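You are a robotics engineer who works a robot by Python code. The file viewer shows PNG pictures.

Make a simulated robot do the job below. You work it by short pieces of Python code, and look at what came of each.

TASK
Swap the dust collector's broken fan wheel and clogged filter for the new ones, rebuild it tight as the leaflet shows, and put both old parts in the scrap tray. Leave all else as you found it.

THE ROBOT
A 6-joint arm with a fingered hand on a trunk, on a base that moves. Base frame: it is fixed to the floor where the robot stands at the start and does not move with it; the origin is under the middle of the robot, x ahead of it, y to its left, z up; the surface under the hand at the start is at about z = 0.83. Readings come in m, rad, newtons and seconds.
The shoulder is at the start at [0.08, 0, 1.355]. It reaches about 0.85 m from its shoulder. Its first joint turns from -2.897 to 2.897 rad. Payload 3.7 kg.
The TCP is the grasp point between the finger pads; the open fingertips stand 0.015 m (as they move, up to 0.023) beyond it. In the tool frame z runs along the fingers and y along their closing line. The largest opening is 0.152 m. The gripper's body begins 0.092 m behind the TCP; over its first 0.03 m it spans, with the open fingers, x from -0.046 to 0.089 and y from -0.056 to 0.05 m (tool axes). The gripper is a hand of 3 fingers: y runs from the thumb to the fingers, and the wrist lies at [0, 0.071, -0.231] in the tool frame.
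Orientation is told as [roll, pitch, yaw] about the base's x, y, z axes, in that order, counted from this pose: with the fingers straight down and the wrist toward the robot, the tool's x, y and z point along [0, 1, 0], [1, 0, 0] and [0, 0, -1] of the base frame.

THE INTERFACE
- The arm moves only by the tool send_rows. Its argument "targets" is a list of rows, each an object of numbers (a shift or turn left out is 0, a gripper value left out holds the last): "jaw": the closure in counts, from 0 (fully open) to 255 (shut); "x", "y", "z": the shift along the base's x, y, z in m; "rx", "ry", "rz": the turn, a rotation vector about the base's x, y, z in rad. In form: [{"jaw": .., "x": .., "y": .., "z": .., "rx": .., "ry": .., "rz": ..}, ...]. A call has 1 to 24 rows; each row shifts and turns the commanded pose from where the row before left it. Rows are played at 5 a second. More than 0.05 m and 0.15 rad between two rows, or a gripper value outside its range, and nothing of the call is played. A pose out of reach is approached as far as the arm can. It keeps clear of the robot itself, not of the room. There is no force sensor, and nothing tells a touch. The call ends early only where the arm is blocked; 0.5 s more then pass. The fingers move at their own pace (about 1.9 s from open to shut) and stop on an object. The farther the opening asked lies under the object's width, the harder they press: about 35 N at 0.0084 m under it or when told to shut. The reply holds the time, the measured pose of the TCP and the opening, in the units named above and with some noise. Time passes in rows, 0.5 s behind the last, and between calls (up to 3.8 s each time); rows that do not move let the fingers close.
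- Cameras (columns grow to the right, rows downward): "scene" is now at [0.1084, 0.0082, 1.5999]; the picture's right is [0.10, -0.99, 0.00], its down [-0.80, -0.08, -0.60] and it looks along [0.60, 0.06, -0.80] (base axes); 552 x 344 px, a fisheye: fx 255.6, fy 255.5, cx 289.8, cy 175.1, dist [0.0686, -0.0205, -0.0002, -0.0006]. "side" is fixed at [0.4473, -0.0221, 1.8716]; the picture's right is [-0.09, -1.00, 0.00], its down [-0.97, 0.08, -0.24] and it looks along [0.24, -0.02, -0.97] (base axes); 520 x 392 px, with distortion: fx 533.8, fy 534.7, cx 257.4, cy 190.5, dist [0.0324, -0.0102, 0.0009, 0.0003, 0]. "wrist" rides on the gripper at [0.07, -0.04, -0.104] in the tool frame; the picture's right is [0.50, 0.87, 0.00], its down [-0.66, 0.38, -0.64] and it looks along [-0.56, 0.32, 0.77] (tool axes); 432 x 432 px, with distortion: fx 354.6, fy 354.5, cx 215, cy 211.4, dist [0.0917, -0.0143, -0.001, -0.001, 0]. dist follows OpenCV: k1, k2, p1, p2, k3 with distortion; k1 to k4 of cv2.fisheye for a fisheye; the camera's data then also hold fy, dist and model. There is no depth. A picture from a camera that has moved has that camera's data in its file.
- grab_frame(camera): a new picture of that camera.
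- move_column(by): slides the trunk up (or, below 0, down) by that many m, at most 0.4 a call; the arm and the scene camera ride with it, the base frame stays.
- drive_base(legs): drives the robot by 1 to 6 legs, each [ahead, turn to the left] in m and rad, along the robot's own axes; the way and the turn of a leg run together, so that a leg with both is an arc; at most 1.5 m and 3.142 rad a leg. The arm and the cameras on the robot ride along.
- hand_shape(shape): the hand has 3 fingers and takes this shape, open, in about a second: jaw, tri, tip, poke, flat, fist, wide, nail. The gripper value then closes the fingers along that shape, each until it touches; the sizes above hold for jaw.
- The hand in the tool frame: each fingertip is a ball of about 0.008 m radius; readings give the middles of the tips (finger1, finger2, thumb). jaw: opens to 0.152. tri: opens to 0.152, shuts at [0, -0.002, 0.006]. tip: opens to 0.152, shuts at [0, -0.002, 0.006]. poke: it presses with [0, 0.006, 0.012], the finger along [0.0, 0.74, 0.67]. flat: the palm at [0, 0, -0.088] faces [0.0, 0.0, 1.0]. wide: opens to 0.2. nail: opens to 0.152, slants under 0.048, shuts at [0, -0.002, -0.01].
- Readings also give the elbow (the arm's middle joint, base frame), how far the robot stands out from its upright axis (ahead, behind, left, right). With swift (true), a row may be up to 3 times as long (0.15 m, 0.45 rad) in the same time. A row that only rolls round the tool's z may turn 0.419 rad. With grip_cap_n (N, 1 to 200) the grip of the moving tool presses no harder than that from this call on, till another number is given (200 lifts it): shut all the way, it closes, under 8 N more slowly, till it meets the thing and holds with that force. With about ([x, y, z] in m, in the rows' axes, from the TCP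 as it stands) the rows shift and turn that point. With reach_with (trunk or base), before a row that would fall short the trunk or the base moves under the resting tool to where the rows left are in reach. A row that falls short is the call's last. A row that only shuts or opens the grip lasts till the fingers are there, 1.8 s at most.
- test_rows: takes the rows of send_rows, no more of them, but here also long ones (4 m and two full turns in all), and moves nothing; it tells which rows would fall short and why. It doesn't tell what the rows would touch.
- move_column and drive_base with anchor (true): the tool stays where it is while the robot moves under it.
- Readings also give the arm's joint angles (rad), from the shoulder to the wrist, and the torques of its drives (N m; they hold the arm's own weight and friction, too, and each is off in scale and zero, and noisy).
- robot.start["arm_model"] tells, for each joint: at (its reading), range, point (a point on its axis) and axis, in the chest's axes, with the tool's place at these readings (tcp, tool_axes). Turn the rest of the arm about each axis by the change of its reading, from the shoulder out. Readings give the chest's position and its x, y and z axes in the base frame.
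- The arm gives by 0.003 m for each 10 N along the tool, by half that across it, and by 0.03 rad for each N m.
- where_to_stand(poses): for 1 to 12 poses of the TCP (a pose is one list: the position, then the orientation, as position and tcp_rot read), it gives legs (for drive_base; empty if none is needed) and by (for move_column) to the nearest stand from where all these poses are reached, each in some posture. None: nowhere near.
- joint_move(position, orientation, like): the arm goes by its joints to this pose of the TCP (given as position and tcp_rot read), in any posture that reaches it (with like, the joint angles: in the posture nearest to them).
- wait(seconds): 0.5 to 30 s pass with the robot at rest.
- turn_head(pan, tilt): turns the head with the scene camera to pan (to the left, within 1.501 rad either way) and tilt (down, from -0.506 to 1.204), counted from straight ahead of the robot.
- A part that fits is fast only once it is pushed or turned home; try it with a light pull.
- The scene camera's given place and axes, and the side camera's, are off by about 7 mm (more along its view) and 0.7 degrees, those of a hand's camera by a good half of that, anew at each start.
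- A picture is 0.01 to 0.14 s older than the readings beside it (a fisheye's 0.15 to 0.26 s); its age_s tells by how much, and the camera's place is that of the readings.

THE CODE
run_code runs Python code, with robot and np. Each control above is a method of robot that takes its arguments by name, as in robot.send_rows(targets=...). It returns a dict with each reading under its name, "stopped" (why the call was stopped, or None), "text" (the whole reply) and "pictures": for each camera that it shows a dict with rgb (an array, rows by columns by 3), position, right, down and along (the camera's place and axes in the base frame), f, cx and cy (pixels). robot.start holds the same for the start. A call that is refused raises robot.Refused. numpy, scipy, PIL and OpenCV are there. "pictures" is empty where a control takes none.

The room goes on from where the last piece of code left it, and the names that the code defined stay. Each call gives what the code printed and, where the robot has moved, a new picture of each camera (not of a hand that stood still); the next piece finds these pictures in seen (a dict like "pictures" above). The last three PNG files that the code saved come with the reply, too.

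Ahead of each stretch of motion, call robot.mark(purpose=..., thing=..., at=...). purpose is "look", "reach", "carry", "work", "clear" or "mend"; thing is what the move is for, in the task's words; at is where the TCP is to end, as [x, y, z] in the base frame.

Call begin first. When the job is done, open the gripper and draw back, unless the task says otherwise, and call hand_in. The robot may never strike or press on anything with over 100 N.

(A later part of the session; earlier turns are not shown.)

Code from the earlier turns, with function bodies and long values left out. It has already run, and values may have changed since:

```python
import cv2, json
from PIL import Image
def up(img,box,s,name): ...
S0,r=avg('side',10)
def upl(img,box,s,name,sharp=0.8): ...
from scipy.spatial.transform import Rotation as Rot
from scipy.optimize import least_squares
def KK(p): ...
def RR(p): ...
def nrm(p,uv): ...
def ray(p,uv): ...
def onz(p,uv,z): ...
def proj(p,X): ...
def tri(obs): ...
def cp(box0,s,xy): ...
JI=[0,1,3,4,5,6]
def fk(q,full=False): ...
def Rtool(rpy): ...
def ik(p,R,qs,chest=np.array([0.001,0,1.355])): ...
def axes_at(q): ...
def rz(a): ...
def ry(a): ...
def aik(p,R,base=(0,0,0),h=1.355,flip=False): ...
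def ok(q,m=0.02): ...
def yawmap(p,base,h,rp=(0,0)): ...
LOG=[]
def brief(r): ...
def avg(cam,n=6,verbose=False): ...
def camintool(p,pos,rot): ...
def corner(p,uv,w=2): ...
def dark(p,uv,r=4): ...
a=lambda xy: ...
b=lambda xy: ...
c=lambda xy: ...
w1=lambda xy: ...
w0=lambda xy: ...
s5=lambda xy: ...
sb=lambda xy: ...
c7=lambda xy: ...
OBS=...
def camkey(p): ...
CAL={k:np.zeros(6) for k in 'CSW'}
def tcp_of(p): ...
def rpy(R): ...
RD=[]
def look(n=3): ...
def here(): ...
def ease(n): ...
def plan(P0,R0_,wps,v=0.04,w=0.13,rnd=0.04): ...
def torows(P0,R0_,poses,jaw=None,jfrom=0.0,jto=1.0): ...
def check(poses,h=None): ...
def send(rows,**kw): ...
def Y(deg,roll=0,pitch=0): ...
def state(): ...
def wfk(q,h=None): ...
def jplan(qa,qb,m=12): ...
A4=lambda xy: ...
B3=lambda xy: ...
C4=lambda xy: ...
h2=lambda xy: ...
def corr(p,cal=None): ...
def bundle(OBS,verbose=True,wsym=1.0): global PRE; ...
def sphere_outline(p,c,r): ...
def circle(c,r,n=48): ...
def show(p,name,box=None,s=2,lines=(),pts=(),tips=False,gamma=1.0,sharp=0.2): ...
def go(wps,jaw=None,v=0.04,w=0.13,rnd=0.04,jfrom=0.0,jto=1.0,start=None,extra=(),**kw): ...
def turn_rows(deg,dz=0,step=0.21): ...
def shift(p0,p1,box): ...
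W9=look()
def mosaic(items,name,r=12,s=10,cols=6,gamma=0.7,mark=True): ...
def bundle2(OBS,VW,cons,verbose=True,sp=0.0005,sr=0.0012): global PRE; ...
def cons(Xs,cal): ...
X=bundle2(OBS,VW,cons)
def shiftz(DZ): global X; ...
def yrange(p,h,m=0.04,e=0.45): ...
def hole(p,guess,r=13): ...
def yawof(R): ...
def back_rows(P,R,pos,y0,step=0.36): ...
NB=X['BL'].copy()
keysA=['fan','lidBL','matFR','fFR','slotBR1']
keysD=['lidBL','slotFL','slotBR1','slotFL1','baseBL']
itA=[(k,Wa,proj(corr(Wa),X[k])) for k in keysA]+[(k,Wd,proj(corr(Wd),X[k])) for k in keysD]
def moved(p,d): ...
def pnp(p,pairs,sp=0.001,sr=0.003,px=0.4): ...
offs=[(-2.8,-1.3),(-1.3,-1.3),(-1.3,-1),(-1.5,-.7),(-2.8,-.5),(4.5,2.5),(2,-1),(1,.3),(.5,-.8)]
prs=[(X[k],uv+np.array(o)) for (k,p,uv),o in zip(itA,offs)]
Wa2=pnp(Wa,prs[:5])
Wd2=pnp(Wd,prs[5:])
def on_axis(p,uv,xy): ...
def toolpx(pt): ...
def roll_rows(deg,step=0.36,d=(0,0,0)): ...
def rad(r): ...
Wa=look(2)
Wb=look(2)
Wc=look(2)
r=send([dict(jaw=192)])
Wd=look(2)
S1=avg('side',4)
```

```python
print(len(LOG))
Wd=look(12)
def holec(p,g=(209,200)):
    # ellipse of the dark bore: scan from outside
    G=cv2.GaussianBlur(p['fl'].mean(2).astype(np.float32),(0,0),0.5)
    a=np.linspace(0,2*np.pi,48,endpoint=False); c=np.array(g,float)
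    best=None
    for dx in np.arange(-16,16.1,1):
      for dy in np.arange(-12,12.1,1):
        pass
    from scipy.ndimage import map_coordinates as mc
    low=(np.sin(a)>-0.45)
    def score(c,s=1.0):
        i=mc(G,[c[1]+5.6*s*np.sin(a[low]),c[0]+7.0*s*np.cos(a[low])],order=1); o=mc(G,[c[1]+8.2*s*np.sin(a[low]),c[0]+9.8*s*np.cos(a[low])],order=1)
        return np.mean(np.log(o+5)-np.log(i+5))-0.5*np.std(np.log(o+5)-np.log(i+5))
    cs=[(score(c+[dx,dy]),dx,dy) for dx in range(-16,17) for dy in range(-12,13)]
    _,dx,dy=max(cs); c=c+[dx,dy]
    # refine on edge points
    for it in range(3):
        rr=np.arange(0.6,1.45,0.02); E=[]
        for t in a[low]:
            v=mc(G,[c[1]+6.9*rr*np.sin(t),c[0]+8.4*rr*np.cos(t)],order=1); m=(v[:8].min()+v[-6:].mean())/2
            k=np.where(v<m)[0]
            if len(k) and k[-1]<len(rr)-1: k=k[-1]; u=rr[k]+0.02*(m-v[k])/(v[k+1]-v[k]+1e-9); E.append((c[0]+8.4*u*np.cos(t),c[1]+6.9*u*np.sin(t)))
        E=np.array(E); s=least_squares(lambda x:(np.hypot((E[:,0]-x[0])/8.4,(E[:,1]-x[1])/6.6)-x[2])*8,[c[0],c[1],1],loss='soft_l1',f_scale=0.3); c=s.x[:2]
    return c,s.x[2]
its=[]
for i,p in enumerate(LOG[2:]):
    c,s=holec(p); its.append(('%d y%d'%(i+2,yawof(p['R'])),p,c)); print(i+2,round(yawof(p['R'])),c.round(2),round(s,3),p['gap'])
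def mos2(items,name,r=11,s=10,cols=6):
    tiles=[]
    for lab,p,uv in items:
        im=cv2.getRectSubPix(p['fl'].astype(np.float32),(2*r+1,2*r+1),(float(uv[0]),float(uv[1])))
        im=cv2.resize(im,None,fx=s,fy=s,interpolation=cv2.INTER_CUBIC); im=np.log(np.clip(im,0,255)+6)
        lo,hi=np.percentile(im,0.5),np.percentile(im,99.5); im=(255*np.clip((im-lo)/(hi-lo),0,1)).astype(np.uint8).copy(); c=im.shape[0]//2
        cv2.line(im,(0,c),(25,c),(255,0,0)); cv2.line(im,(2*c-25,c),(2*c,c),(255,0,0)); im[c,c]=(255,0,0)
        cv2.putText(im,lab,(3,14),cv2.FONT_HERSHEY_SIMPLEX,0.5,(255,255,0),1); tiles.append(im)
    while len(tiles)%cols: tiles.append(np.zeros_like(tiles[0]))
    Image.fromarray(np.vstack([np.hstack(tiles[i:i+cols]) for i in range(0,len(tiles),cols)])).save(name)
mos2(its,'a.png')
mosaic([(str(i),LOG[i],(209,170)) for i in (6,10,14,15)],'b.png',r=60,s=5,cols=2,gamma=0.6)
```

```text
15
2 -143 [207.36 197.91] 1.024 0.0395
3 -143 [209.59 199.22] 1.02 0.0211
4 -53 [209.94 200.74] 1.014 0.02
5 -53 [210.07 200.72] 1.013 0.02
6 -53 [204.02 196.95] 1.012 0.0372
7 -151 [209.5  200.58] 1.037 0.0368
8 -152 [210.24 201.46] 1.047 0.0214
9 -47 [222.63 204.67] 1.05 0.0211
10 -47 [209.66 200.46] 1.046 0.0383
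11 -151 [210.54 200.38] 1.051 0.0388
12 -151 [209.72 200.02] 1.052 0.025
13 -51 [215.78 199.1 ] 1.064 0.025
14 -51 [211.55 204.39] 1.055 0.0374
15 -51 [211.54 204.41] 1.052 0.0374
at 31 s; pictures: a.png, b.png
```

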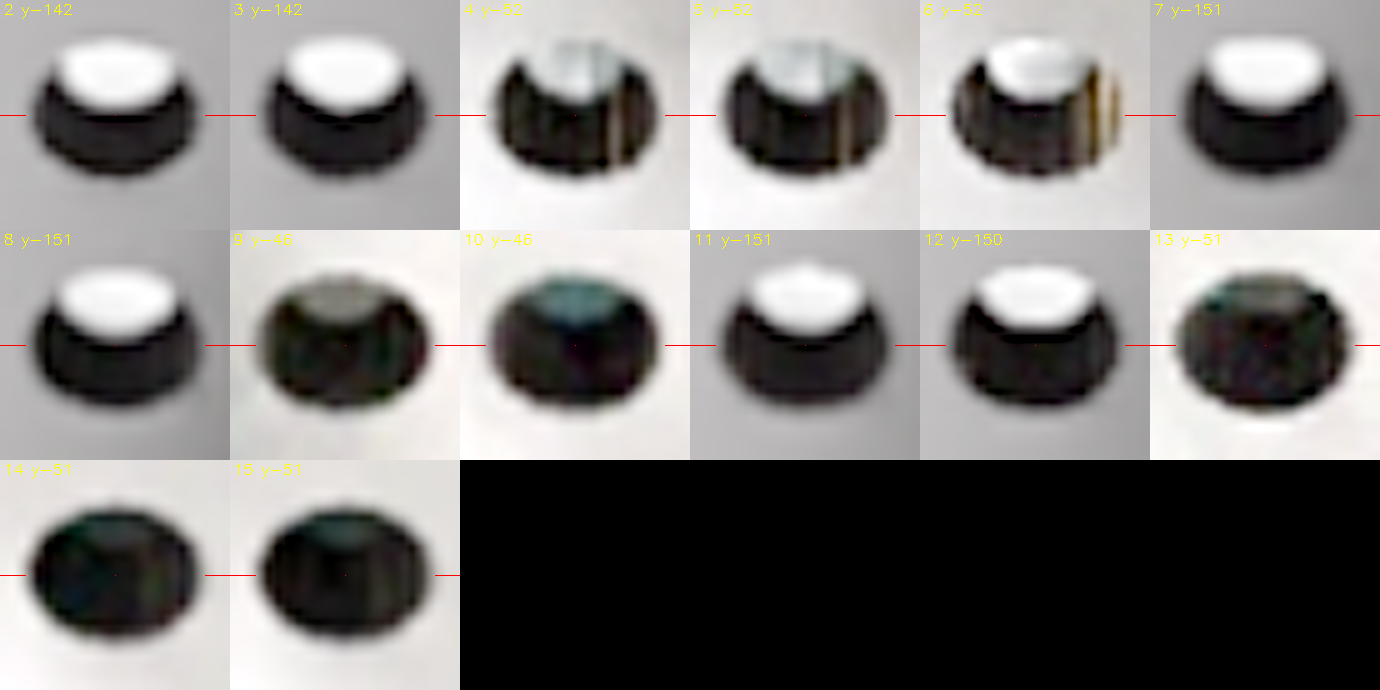

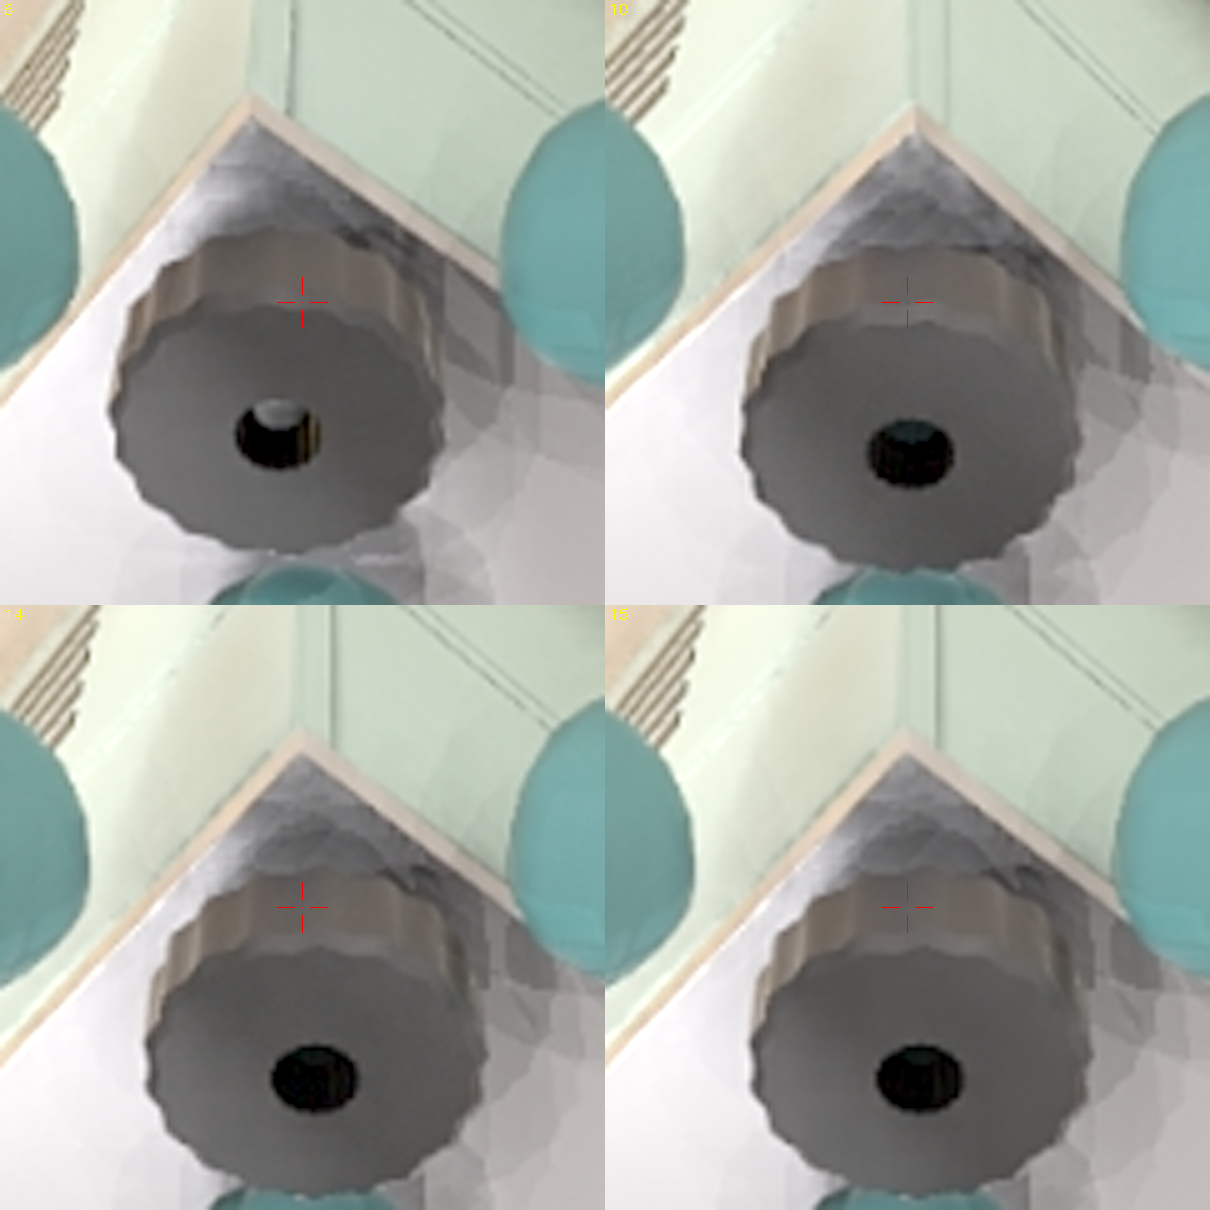

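```python
def stroke(deg,dz_turn,d_back,opened=True,jopen=192,jshut=236,cap=8,step=0.24,bstep=0.36):
    rows=([] if opened else [dict(jaw=jopen)])+roll_rows(-deg,bstep,d=d_back)+[dict(jaw=jshut)]+turn_rows(deg,dz_turn,step)
    return send(rows,grip_cap_n=cap)
its=[];V=[]
for i in range(3):
    r=stroke(100,0.0012,(0,0,-0.0005),opened=(i==0))
    state(); print(rad(r),r['joint torques']); p=look(6); c,s=holec(p); print(c,s); its.append((str(i+4),p,c)); V.append(p)
    if r['stopped']: break
mos2(its,'a.png',cols=3)
mosaic([(str(i),p,(209,170)) for i,p in enumerate(V)],'b.png',r=60,s=4,cols=3,gamma=0.6)
S1=avg('side',4); print(shift(S0,S1,(250,187,274,211)),shift(S0,S1,(205,140,245,215)))
```

```text
t 36.0 P [0.7308 0.1858 0.9614] rpy [ -0.13   0.03 -51.21] read [0.731, 0.1842, 0.9605] gap 0.0246 h 1.4636 q [0.086, 0.827, 0.0, 0.616, 0.613, -1.789, 1.091]
(array([0.0198, 0.0171, 0.0162]), array([0.0049, 0.0041, 0.004 ])) [-0.16, 13.08, -0.36, 3.6, 0.32, 0.61, -0.28]
[214.1157 198.9195] 1.064379982804795
t 41.6 P [0.73   0.1857 0.9603] rpy [ -0.02   0.28 -51.17] read [0.7296, 0.1846, 0.9602] gap 0.0256 h 1.4649 q [0.087, 0.822, 0.0, 0.623, 0.614, -1.794, 1.091]
(array([0.0221, 0.0165, 0.015 ]), array([0.0052, 0.0038, 0.0038])) [-0.19, 13.27, -0.5, 3.81, 0.41, 0.84, -0.48]
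[217.2554 198.0077] 1.0646413772776908
t 47.1 P [0.7296 0.1842 0.9609] rpy [ -0.07   0.17 -51.28] read [0.7294, 0.1845, 0.9604] gap 0.0255 h 1.464 q [0.087, 0.815, 0.0, 0.641, 0.618, -1.799, 1.098]
(array([0.0203, 0.0165, 0.016 ]), array([0.0068, 0.0038, 0.0033])) [-1.03, 14.93, -0.35, 3.77, 0.49, 0.96, -0.5]
[215.6174 198.7001] 1.0744914570029653
(array([0.71, 0.25]), 0.99) (array([0.87, 0.05]), 0.976)
at 47 s; pictures: scene, wrist, side, a.png, b.png
```

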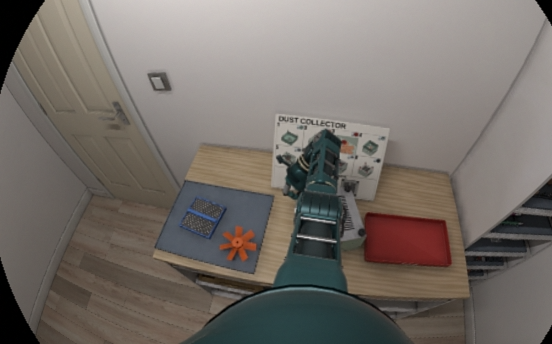

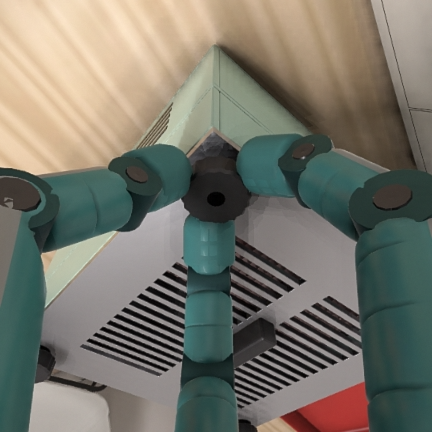

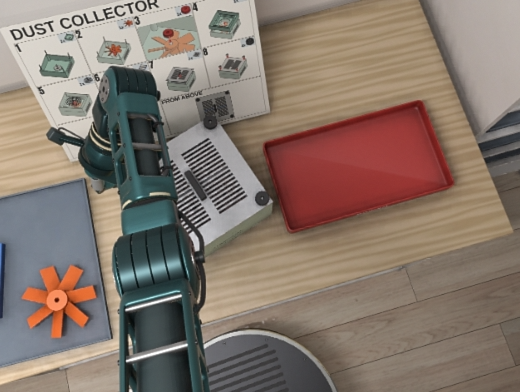

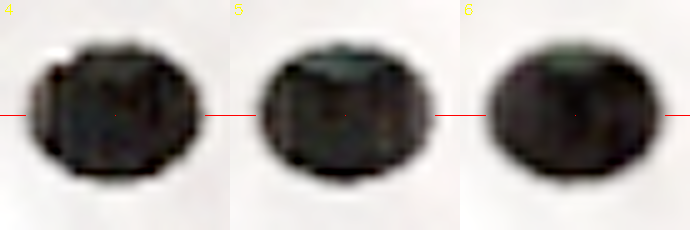

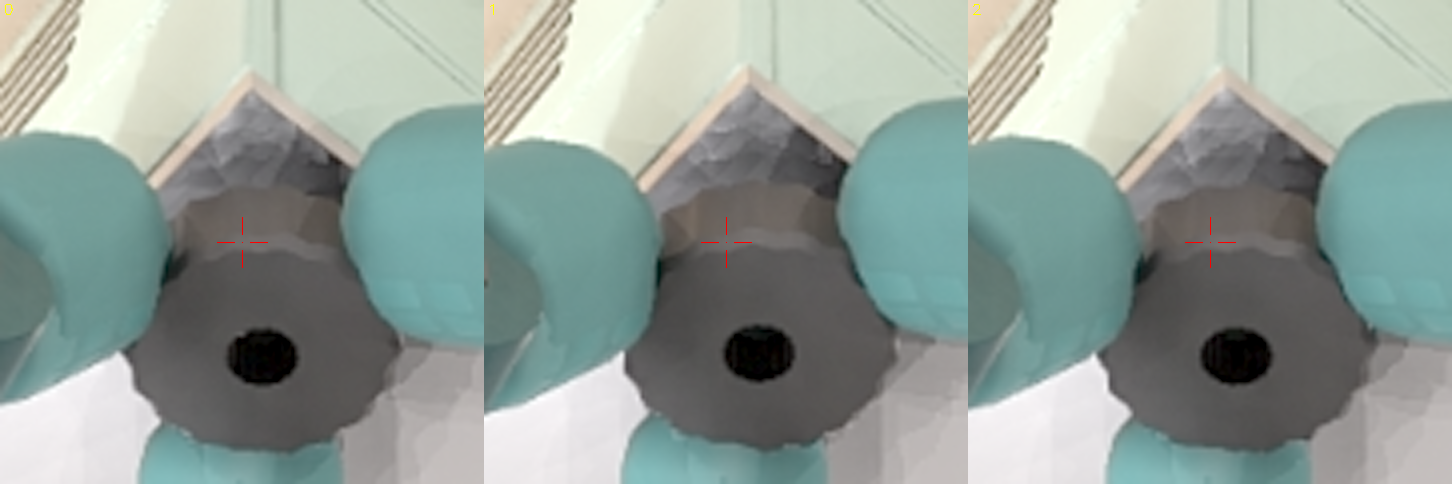

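```python
r=send([dict(jaw=192)]); state(); p=look(10); c,s=holec(p); print(c,s)
mos2([('6',LOG[6],holec(LOG[6])[0]),('10',LOG[10],holec(LOG[10])[0]),('15',LOG[15],holec(LOG[15])[0]),('now',p,c)],'a.png',cols=4)
mosaic([(str(i),q,(209,170)) for i,q in enumerate((LOG[6],LOG[10],LOG[15],p))],'b.png',r=60,s=5,cols=2,gamma=0.6)
def cornerpx(p,g):
    return g
for q in (LOG[6],LOG[10],LOG[15],p): print(q['P'])
```

```text
t 48.4 P [0.7313 0.1852 0.961 ] rpy [  0.01   0.09 -51.24] read [0.7327, 0.1862, 0.9609] gap 0.0381 h 1.4646 q [0.086, 0.822, 0.0, 0.63, 0.616, -1.792, 1.094]
[211.5211 203.7864] 1.0648189788926272
[0.7337 0.1862 0.9639]
[0.7328 0.1854 0.9605]
[0.7321 0.1858 0.9605]
[0.7313 0.1852 0.961 ]
at 48 s; pictures: scene, wrist, side, a.png, b.png
```

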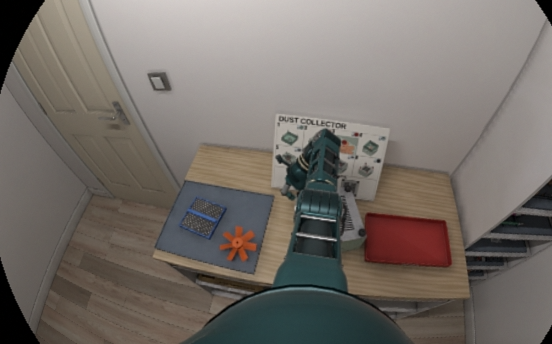

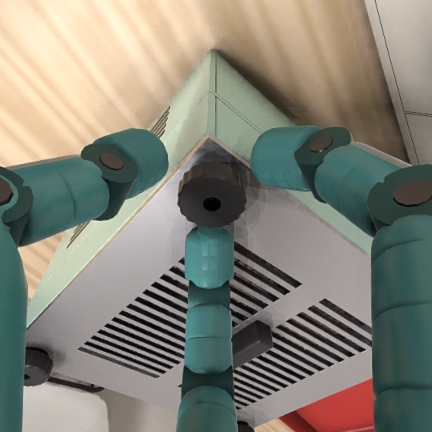

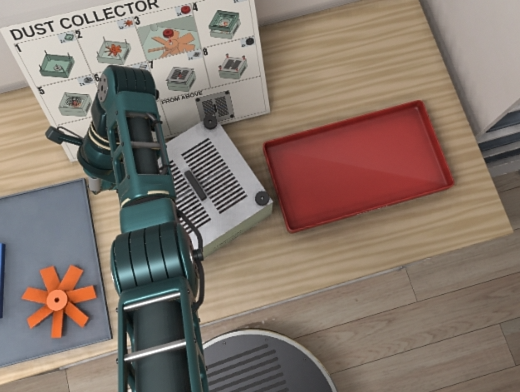

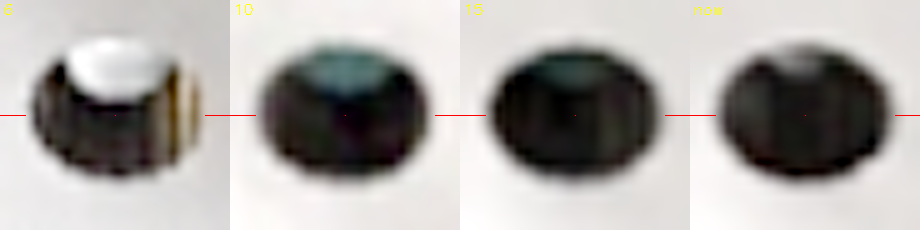

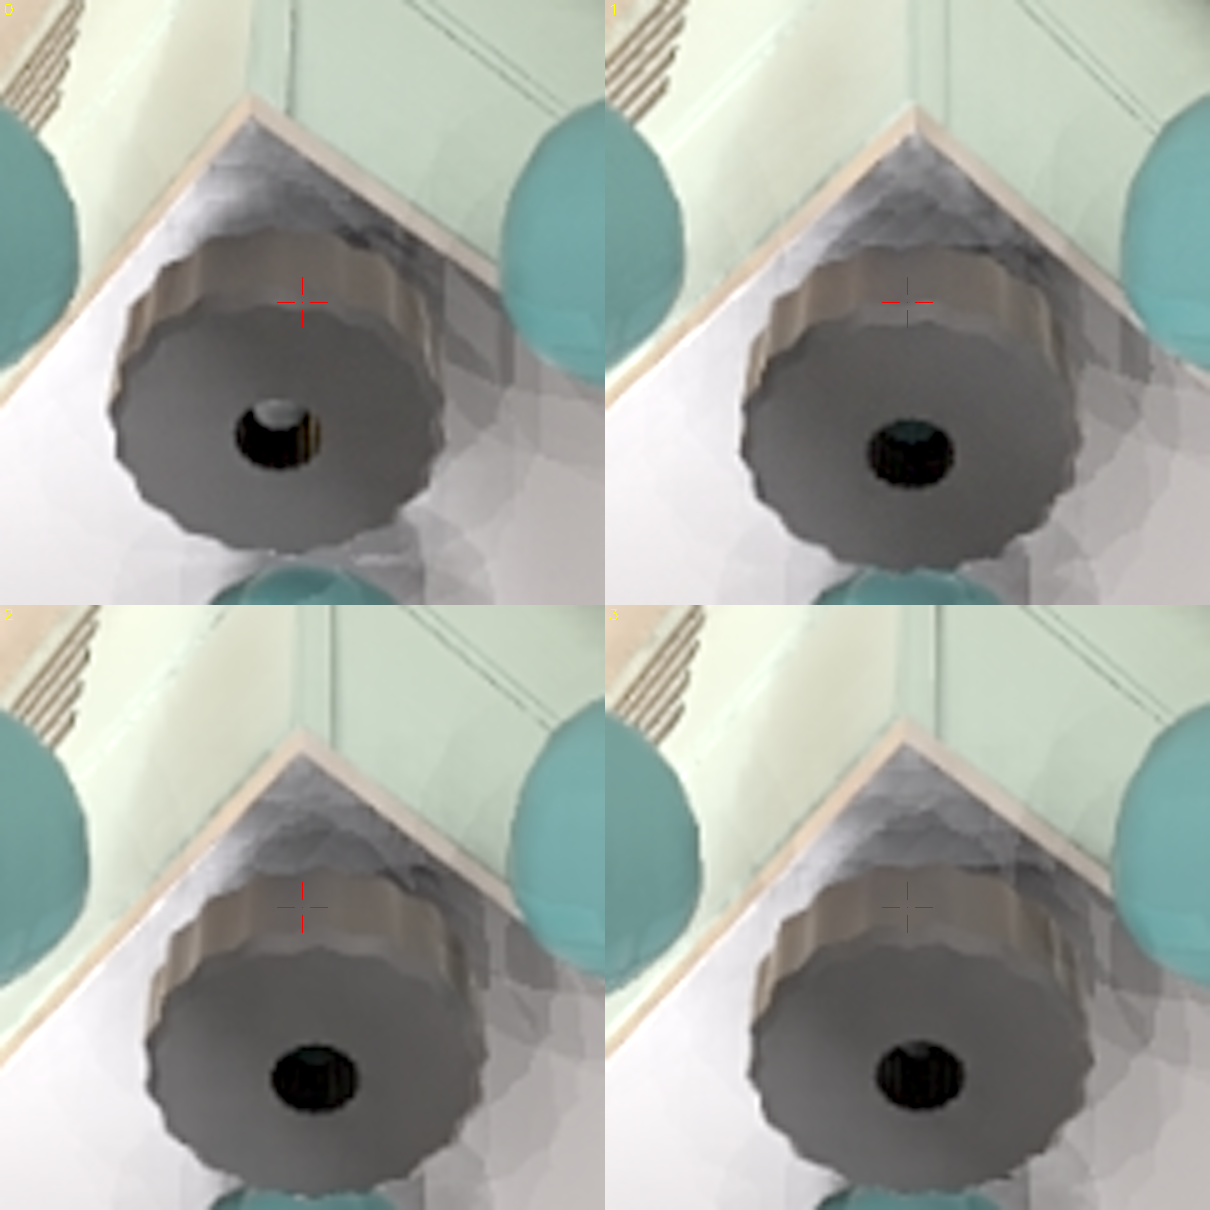

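```python
for i in (6,10,11,14,len(LOG)-1): print(i,LOG[i]['tips'][:,2])
def track(p0,p1,c,r=9,sr=14):
    g0=np.log(p0['fl'].mean(2)+10).astype(np.float32); g1=np.log(p1['fl'].mean(2)+10).astype(np.float32)
    hp=lambda g:g-cv2.GaussianBlur(g,(0,0),3)
    T=cv2.getRectSubPix(hp(g0),(2*r+1,2*r+1),(float(c[0]),float(c[1]))); S=cv2.getRectSubPix(hp(g1),(2*(r+sr)+1,2*(r+sr)+1),(float(c[0]),float(c[1])))
    M=cv2.matchTemplate(S,T,cv2.TM_CCOEFF_NORMED); y,x=np.unravel_index(M[1:-1,1:-1].argmax(),(M.shape[0]-2,M.shape[1]-2)); y+=1;x+=1
    dx=0.5*(M[y,x-1]-M[y,x+1])/(M[y,x-1]-2*M[y,x]+M[y,x+1]); dy=0.5*(M[y-1,x]-M[y+1,x])/(M[y-1,x]-2*M[y,x]+M[y+1,x])
    return np.array([c[0]+x+dx-sr,c[1]+y+dy-sr]),M[y,x]
REF=LOG[-1]; RC0=(208.6,134.5)
for q in V+[REF]:
    k,sc=track(REF,q,RC0); print(k,round(sc,2),holec(q)[0]-k)
V=[]; TOT=594
for i in range(3):
    r=stroke(102,0.0016,(0,0,0.0005 if i==0 else -0.0013),opened=(i==0)); TOT+=102
    state(); print(rad(r),r['joint torques']); p=look(3); c,s=holec(p); k,sc=track(REF,p,RC0); print('TOT',TOT,c,c-k,round(sc,2)); V.append(p)
    if r['stopped'] or (c-k)[1]>73.5: break
mosaic([(str(i),p,(209,170)) for i,p in enumerate(V)],'b.png',r=60,s=4,cols=3,gamma=0.6)
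S1=avg('side',4); print(shift(S0,S1,(250,187,274,211)),shift(S0,S1,(205,140,245,215)))
```

```text
6 [0.0057 0.0061 0.0061]
10 [0.0062 0.0062 0.0062]
11 [0.0063 0.005  0.0062]
14 [0.0062 0.0052 0.0054]
19 [0.0058 0.0058 0.006 ]
[211.3982 129.7354] 0.86 [ 2.7174 69.184 ]
[214.5915 128.4038] 0.75 [ 2.6638 69.6039]
[212.725  128.6355] 0.76 [ 2.8924 70.0646]
[208.6036 134.4956] 1.0 [ 2.9175 69.2909]
t 53.0 P [0.7312 0.1853 0.9614] rpy [  0.1    0.17 -50.91] read [0.7331, 0.1853, 0.962] gap 0.024 h 1.4638 q [0.086, 0.819, 0.0, 0.639, 0.616, -1.799, 1.089]
(array([0.0181, 0.0181, 0.0178]), array([0.0052, 0.0055, 0.0054])) [-0.98, 15.07, -0.23, 3.99, 0.67, -0.15, -0.21]
TOT 696 [209.5929 202.9129] [ 2.9934 69.912 ] 0.86
t 59.1 P [0.7285 0.1865 0.9603] rpy [ -0.21   0.25 -51.19] read [0.7279, 0.185, 0.9629] gap 0.0247 h 1.4635 q [0.084, 0.815, 0.0, 0.644, 0.618, -1.805, 1.1]
(array([0.013 , 0.0199, 0.0157]), array([0.0036, 0.0062, 0.0039])) [1.23, 17.74, -0.37, 5.59, -0.02, 1.22, -0.53]
TOT 798 [207.4332 209.511 ] [ 9.0675 62.2793] 0.56
t 65.1 P [0.7283 0.1879 0.9605] rpy [ -0.29   0.43 -51.31] read [0.7281, 0.1858, 0.962] gap 0.0176 h 1.4635 q [0.084, 0.812, 0.0, 0.648, 0.623, -1.806, 1.107]
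(array([0.0158, 0.0183, 0.0085]), array([0.0053, 0.0052, 0.0033])) [1.87, 17.68, -0.65, 5.8, -0.07, 1.2, -0.53]
TOT 900 [209.0368 194.9618] [-1.7398 72.0385] 0.35
(array([4.36, 1.44]), 0.991) (array([ -4.86, -70.6 ]), 0.239)
at 65 s; pictures: scene, wrist, side, b.png
```

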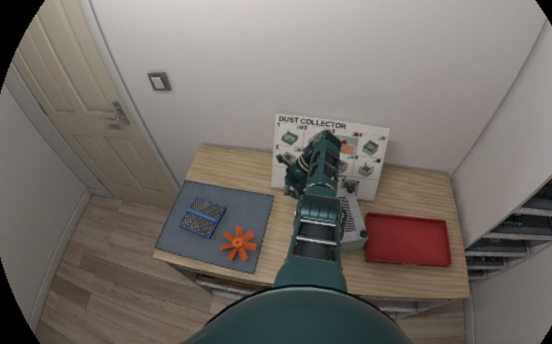

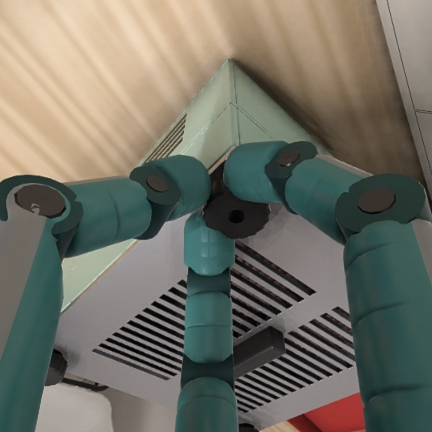

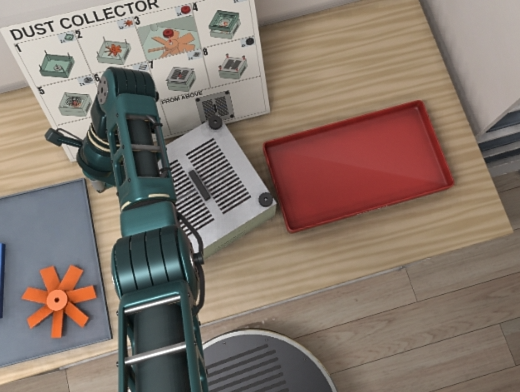

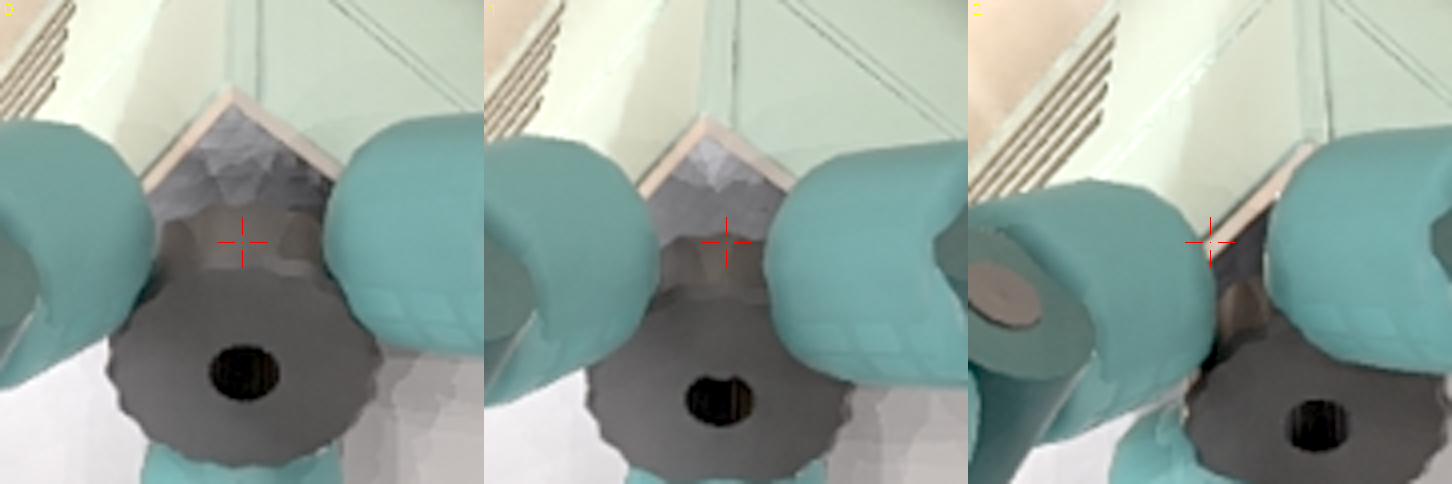

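```python
robot.mark(purpose='mend',thing='rear left thumb nut: centre the grip again',at=[0.73,0.18,0.963])
r=send([dict(jaw=175)]); state(); print(rad(r),r['joint torques']); p=look(8)
show(p,'a.png',(120,100,320,300),5,tips=True,gamma=0.5)
S1=avg('side',6)
upl(S1['fl'],(100,100,290,280),5,'b.png',0.3)
print(shift(S0,S1,(250,187,274,211)))
```

```text
t 66.3 P [0.7327 0.1862 0.9628] rpy [ -0.01   0.15 -51.38] read [0.7334, 0.1869, 0.9646] gap 0.0487 h 1.4644 q [0.086, 0.82, 0.0, 0.642, 0.618, -1.801, 1.103]
(array([0.0321, 0.0332, 0.0321]), array([0.0059, 0.0065, 0.0057])) [-0.33, 13.7, -0.19, 4.06, 0.52, -0.08, 0.01]
(array([4.35, 1.43]), 0.99)
at 66 s; pictures: scene, wrist, side, a.png, b.png
```

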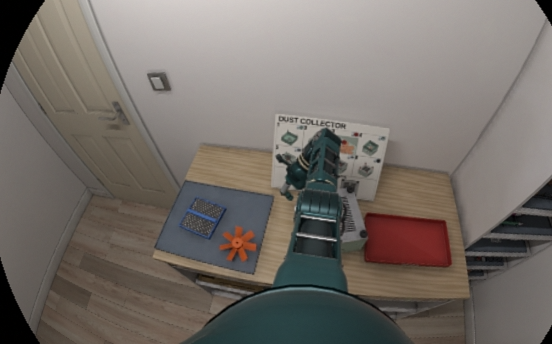

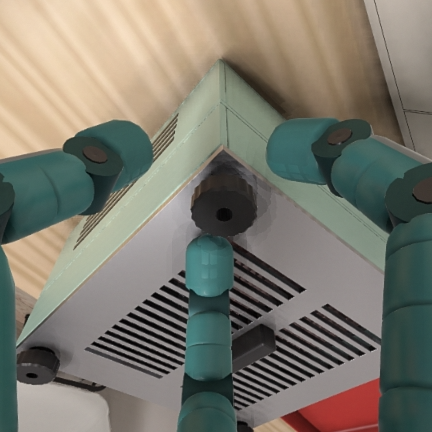

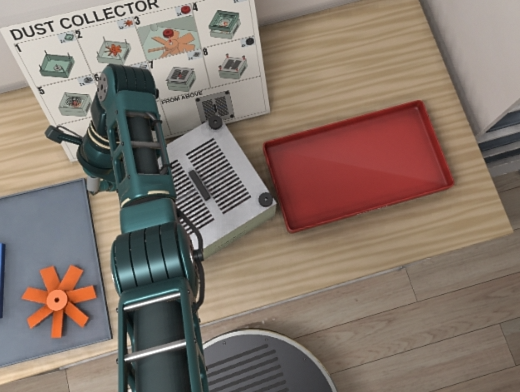

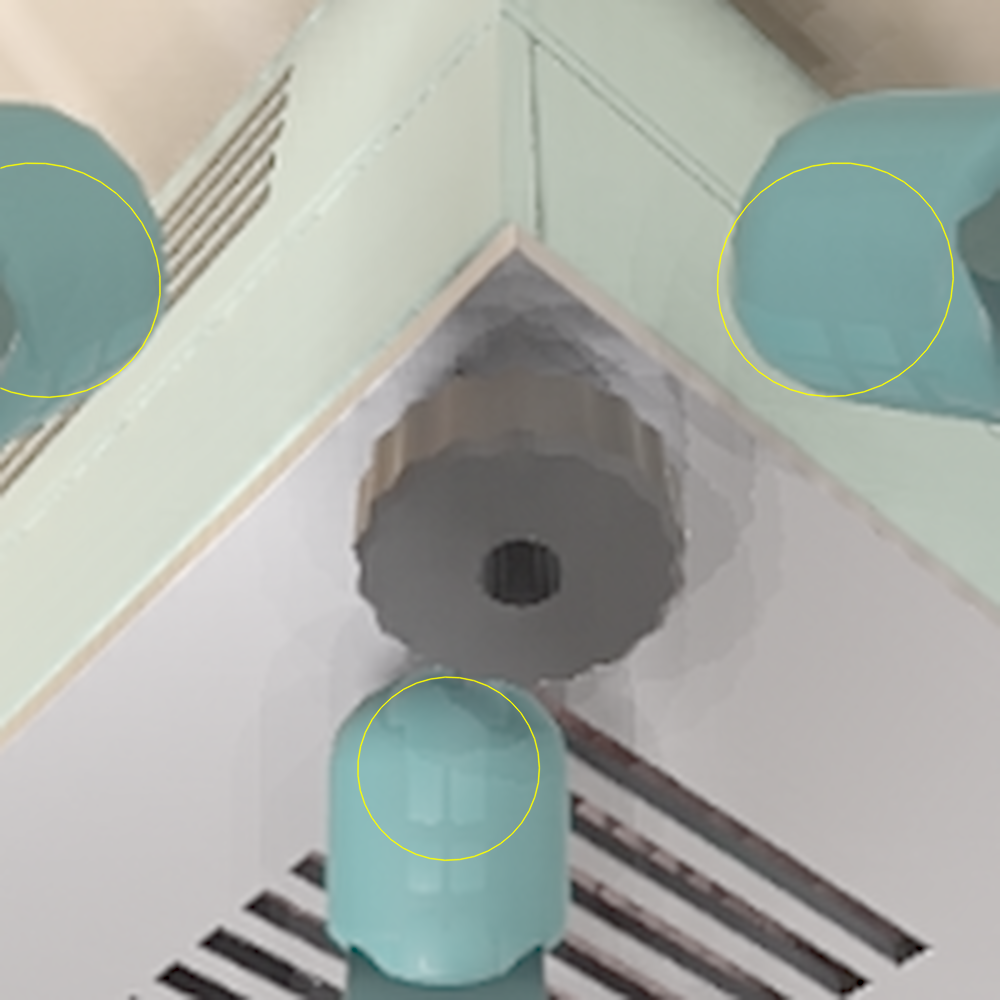

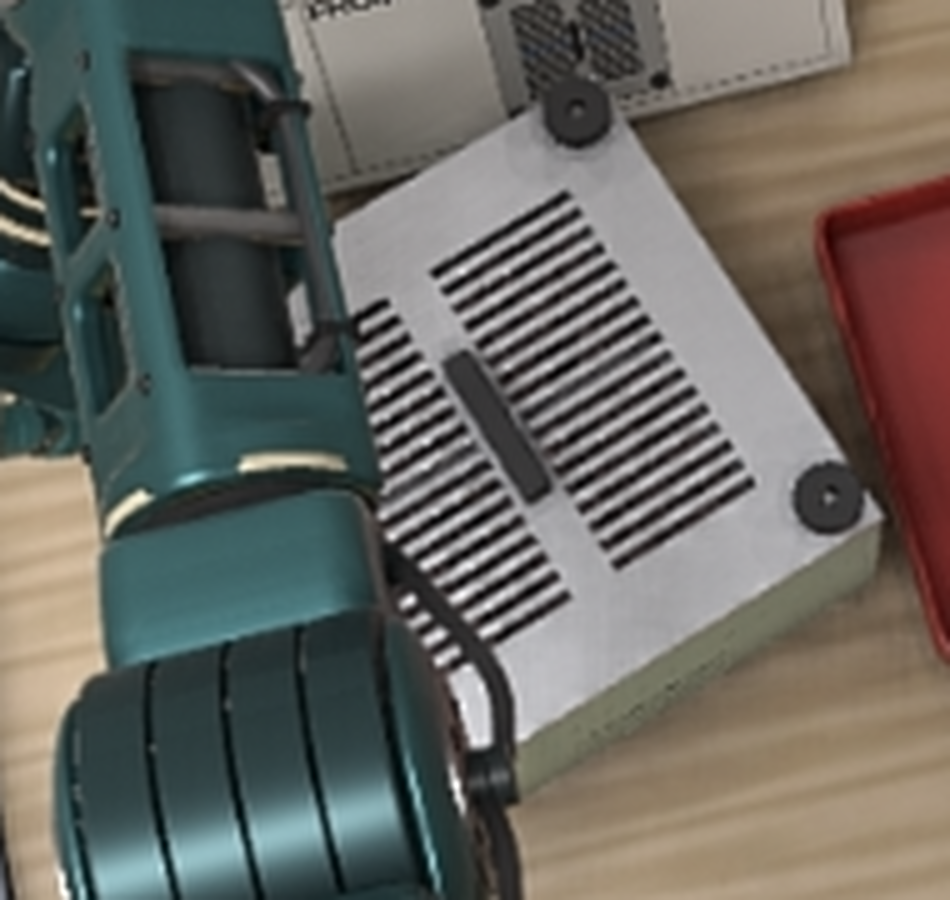

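```python
def jac(q,h=None):
    p0,R_=wfk(q,h); J=np.zeros((6,6))
    for i,j in enumerate(JI):
        d=np.array(q,float); d[j]+=1e-5; p1,R1=wfk(d,h); J[:3,i]=(p1-p0)/1e-5; J[3:,i]=Rot.from_matrix(R1@R_.T).as_rotvec()/1e-5
    return J
def force(r,tau0):
    J=jac(np.array(r['joint angles'])); dt=(np.array(r['joint torques'])-tau0)[JI]; w=1/np.array([.4,.8,.5,.2,.15,.08])
    F=np.linalg.lstsq(J[:3].T*w[:,None],dt*w,rcond=None)[0]; return F,(J[:3].T@F-dt)
free=[np.array(r_['joint torques']) for P_,R_,r_ in RD if abs(yawof(R_)+52)<2 and r_['finger_gap']>0.03]
print(np.array(free))
tau0=(free[0]+free[-1])/2
for P_,R_,r_ in RD:
    if abs(yawof(R_)+50)<5:
        F,e=force(r_,tau0); print(r_['t'],r_['finger_gap'],rad(r_)[0],'F by hand',F.round(1),'tool',(R_.T@F).round(1),'res',e.round(1),(P_-[0.7327,0.1862,0.9628])*1000)
```

```text
[[-0.01 13.83  0.    3.89  0.52 -0.01 -0.03]
 [-0.06 12.14 -0.39  2.77 -0.01 -0.15  0.09]
 [ 0.04 13.18  0.31  3.77  0.21 -0.22  0.06]
 [-0.33 13.7  -0.19  4.06  0.52 -0.08  0.01]]
15.1 0.02 [0.0157 0.0201 0.0168] F by hand [ 3.5 -2.4  2. ] tool [ 1.4  4.  -2.1] res [-0.3  0.5 -0.1 -0.1  0.1  0.1] [ 0.2895  3.3043 -0.183 ]
15.6 0.02 [0.0157 0.0201 0.0168] F by hand [ 3.  -2.4  1.6] tool [ 0.9  3.7 -1.7] res [ 0.  -0.7  0.6  0.1  0.1  0.1] [ 0.2362  3.2596 -0.2365]
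16.1 0.02 [0.0157 0.0201 0.0168] F by hand [ 2.9 -1.5  1.6] tool [ 1.4  2.9 -1.6] res [ 0.1 -0.8  0.5  0.1  0.1  0.1] [ 0.2263  3.2453 -0.2234]
16.6 0.02 [0.0157 0.0201 0.0168] F by hand [ 3.2 -2.5  2. ] tool [ 1.   3.9 -2. ] res [-0.2 -0.1  0.3 -0.1  0.1  0.1] [ 0.2373  3.2424 -0.2247]
18.0 0.0372 [0.0262 0.0259 0.027 ] F by hand [ 0.2 -0.1 -0.1] tool [0.1 0.2 0.1] res [-0.1 -0.   0.1 -0.   0.   0. ] [ 0.9913 -0.027   1.1322]
23.2 0.0211 [0.0167 0.0155 0.0089] F by hand [ 5.9 -4.9  0.5] tool [ 0.9  7.6 -0.5] res [-0.2 -0.4  0.5 -0.   0.1  0.1] [-3.4371  0.7527 -2.7091]
24.7 0.0383 [0.0276 0.0263 0.0271] F by hand [ 0.1 -0.3  0.5] tool [-0.1  0.2 -0.5] res [-0.  -0.2  0.2 -0.  -0.   0. ] [ 0.1087 -0.8457 -2.2813]
30.0 0.025 [0.0206 0.0179 0.0153] F by hand [ 3.4  2.  -6.3] tool [3.9 0.6 6.3] res [ 0.2 -0.8  0.5  0.2  0.1  0.1] [-2.4186 -0.4031 -3.151 ]
31.5 0.0374 [0.0261 0.0267 0.0265] F by hand [-0.7 -0.9 -3.3] tool [-1.2  0.3  3.3] res [ 0.2 -0.5  0.2  0.1  0.   0. ] [-0.5938 -0.3573 -2.332 ]
36.0 0.0246 [0.0198 0.0171 0.0162] F by hand [ 2.4  0.8 -4.3] tool [2.4 0.9 4.3] res [-0.  -0.2  0.2  0.   0.1  0. ] [-1.8862 -0.444  -1.3601]
41.6 0.0256 [0.0221 0.0165 0.015 ] F by hand [ 3.6  1.5 -5. ] tool [3.7 1.1 5. ] res [-0.2 -0.1  0.2  0.   0.1  0.1] [-2.6587 -0.4942 -2.464 ]
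47.1 0.0255 [0.0203 0.0165 0.016 ] F by hand [ 3.9  2.4 -3.9] tool [4.5 0.6 3.9] res [ 0.3 -1.   0.6  0.2  0.1  0.1] [-3.1396 -2.0385 -1.9373]
48.4 0.0381 [0.0267 0.0263 0.0263] F by hand [-0.5 -0.9 -0.5] tool [-1.   0.3  0.5] res [ 0.1 -0.  -0.1  0.1  0.   0. ] [-1.3815 -0.9845 -1.7771]
53.0 0.024 [0.0181 0.0181 0.0178] F by hand [0.1 1.3 1.2] tool [ 0.9 -1.  -1.2] res [ 0.2 -0.6  0.3  0.2  0.1  0.1] [-1.5054 -0.9402 -1.4418]
59.1 0.0247 [0.013  0.0199 0.0157] F by hand [ 6.6 -1.   0.6] tool [ 4.5  4.9 -0.7] res [ 0.  -0.5  0.4  0.1  0.1  0.1] [-4.2197  0.2613 -2.5137]
65.1 0.0176 [0.0158 0.0183 0.0085] F by hand [ 6.8 -1.8  1.1] tool [ 4.2  5.7 -1.1] res [-0.2 -0.1  0.3  0.   0.1  0.1] [-4.384   1.6942 -2.3478]
66.3 0.0487 [0.0321 0.0332 0.0321] F by hand [-0.2  0.1  0.1] tool [-0.1 -0.2 -0.1] res [ 0.1  0.  -0.1  0.  -0.  -0. ] [0.0396 0.0406 0.0117]
at 66 s; pictures: none, as the robot has not moved
```

```python
def lidpose(p,ref,feats,sr=30):
    out=[]
    for k,uv in feats.items():
        c,sc=track(ref,p,uv,r=8,sr=sr); out.append((k,c,sc))
    return out
R6=LOG[6]
F6={k:dict((id(a),b) for a,b in OBS[k])[id(W9)] for k in ('lidBL','slotFL','slotBR1','slotFL1','FL')}
print(F6)
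pn=LOG[-1]
its=[]
for lab,q,g in (('s3',LOG[15],{'lidBL':(209,139),'slotFL':(76,351),'slotBR1':(301,286),'slotFL1':(156,380)}),('s6',REF,{'lidBL':(208.6,137),'slotFL':(78,349),'slotBR1':(302,285),'slotFL1':(158,378)}),('now',pn,{'lidBL':(222.6,148.3),'slotFL':(85,349),'slotBR1':(306,289),'slotFL1':(163,379)})):
    prs=[]
    for k,uv in g.items():
        g0=np.log(R6['fl'].mean(2)+10).astype(np.float32); g1=np.log(q['fl'].mean(2)+10).astype(np.float32)
        hp=lambda g:g-cv2.GaussianBlur(g,(0,0),3)
        T=cv2.getRectSubPix(hp(g0),(13,13),tuple(map(float,F6[k]))); S=cv2.getRectSubPix(hp(g1),(21,21),tuple(map(float,uv)))
        M=cv2.matchTemplate(S,T,cv2.TM_CCOEFF_NORMED); y,x=np.unravel_index(M[1:-1,1:-1].argmax(),(7,7)); y+=1;x+=1
        dx=0.5*(M[y,x-1]-M[y,x+1])/(M[y,x-1]-2*M[y,x]+M[y,x+1]); dy=0.5*(M[y-1,x]-M[y+1,x])/(M[y-1,x]-2*M[y,x]+M[y+1,x])
        c=np.array([uv[0]+x+dx-4,uv[1]+y+dy-4]); prs.append((X[k],c)); its.append((lab+k,q,c))
    q2=pnp(q,prs,sp=0.01,sr=0.01); h,_=holec(q,(216,208)); N=on_axis(q2,h,X['BL']); print(lab,h,N-X['BL'])
q2=pnp(R6,[(X[k],F6[k]) for k in ('lidBL','slotFL','slotBR1','slotFL1')],sp=0.01,sr=0.01); print(on_axis(q2,holec(R6)[0],X['BL'])-X['BL'])
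mosaic(its,'a.png',r=10,s=10,cols=4)
show(V[1],'b.png',(130,120,300,280),6,tips=True,gamma=0.5)
```

```text
{'lidBL': (198.75, 132.75), 'slotFL': (81.55, 345.95), 'slotBR1': (299.45, 277.25), 'slotFL1': (160.45, 373.75), 'FL': (30.25, 373.45)}
d [-0.0006  0.0024 -0.     -0.0012 -0.001   0.0054] P [0.7315 0.1882 0.9605] rpy [  0.24  -0.03 -50.76] res [ 0.   0.1 -0.5 -0.3 -0.  -0.1  1.3  0.2]
s3 [211.5361 204.4144] [ 0.     -0.      0.0012]
d [-0.0001  0.0025 -0.0002 -0.0005 -0.0007  0.001 ] P [0.7313 0.1877 0.9608] rpy [  0.03   0.04 -51.18] res [-0.   0.   0.1 -0.   0.1 -0.1 -0.1  0.1]
s6 [211.5211 203.7864] [-0.      0.      0.0019]
d [-0.0039  0.0089  0.     -0.0023  0.0002  0.0243] P [0.7289 0.1952 0.9628] rpy [ -0.1    0.05 -49.99] res [-0.  -0.  -0.1 -0.  -0.1  0.   0.2  0. ]
now [223.7792 214.5884] [-0.0001  0.      0.0027]
d [ 0.0003 -0.     -0.0006  0.0008  0.0015  0.0003] P [0.734  0.1862 0.9633] rpy [ -0.17   0.12 -52.9 ] res [ 0.   0.  -0.1 -0.   0.  -0.   0.1  0. ]
[ 0.0001 -0.0001  0.0008]
at 66 s; pictures: a.png, b.png
```

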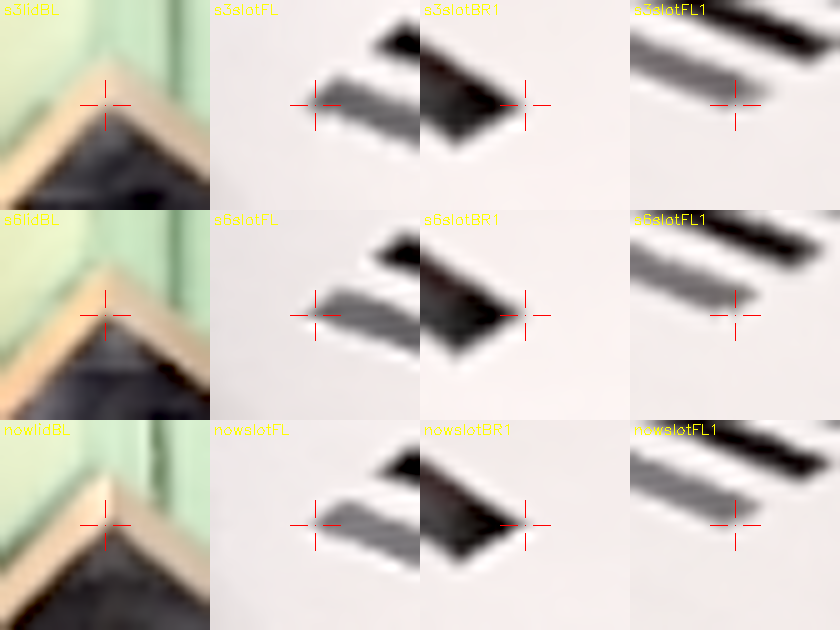

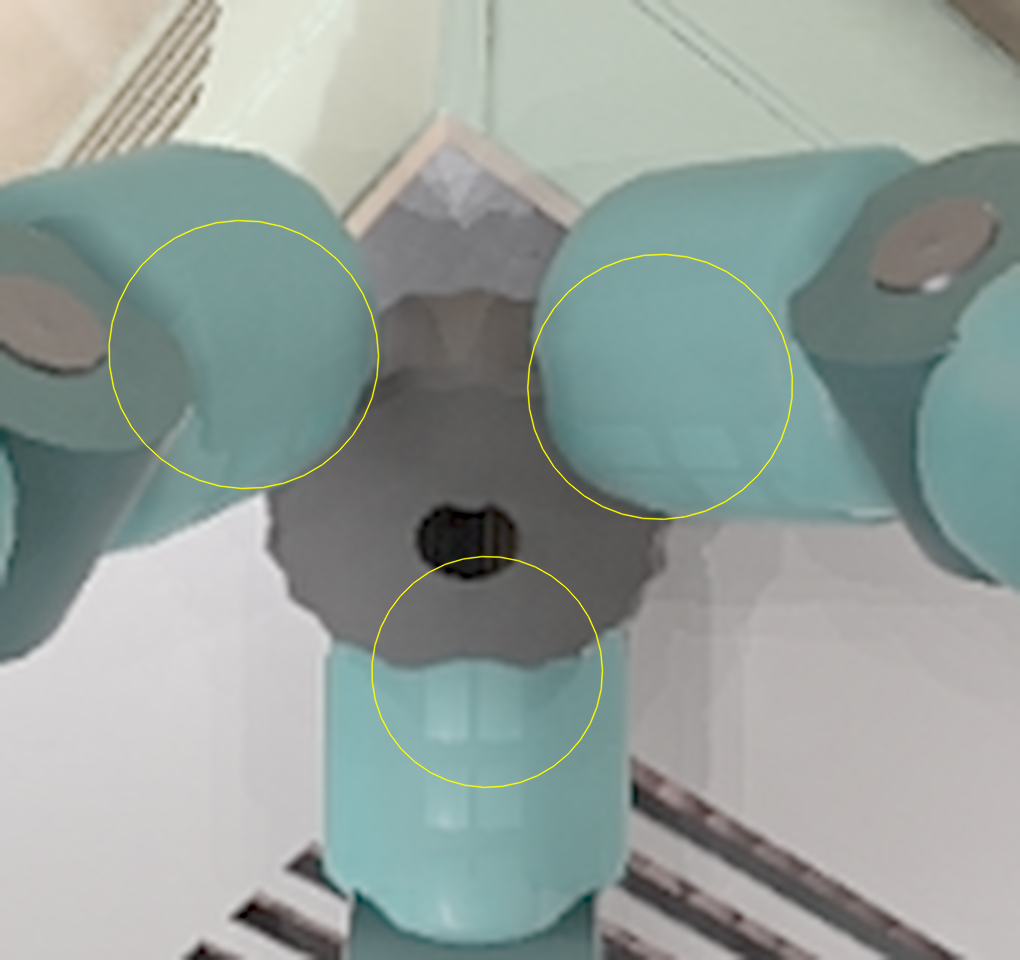

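```python
CAL['W'][0]-=0.0005
def nut_off(p,uv,zeta):
    """offset of the nut's axis from the TCP in base axes, if its top lies zeta under the TCP"""
    return onz(corr(p),uv,p['P'][2]-zeta)-p['P']
h,_=holec(pn,(222,212)); off=nut_off(pn,h,0.0024); print(off)
robot.mark(purpose='work',thing='rear left thumb nut: unscrew',at=[0.731,0.177,0.964])
rows=roll_rows(-100,0.3,d=(off[0],off[1],0.0008)); rows[2]['jaw']=186
r=send(rows); state(); Wa=look(3); h,_=holec(Wa); print(h,nut_off(Wa,h,0.0032),r['joint torques'])
show(Wa,'a.png',(130,120,300,280),5,tips=True,gamma=0.5)
```

```text
[ 0.0024 -0.009  -0.0024]
t 68.0 P [0.7349 0.177  0.962 ] rpy [   0.17    0.36 -151.38] read [0.7357, 0.1769, 0.9635] gap 0.0411 h 1.4644 q [0.017, 0.405, 0.0, 1.41, 0.188, -1.134, 2.855]
[207.4437 199.5157] [-0.0003  0.001  -0.0032] [-0.64, 11.63, -0.14, 4.5, 0.01, 0.74, -0.09]
at 68 s; pictures: scene, wrist, side, a.png
```

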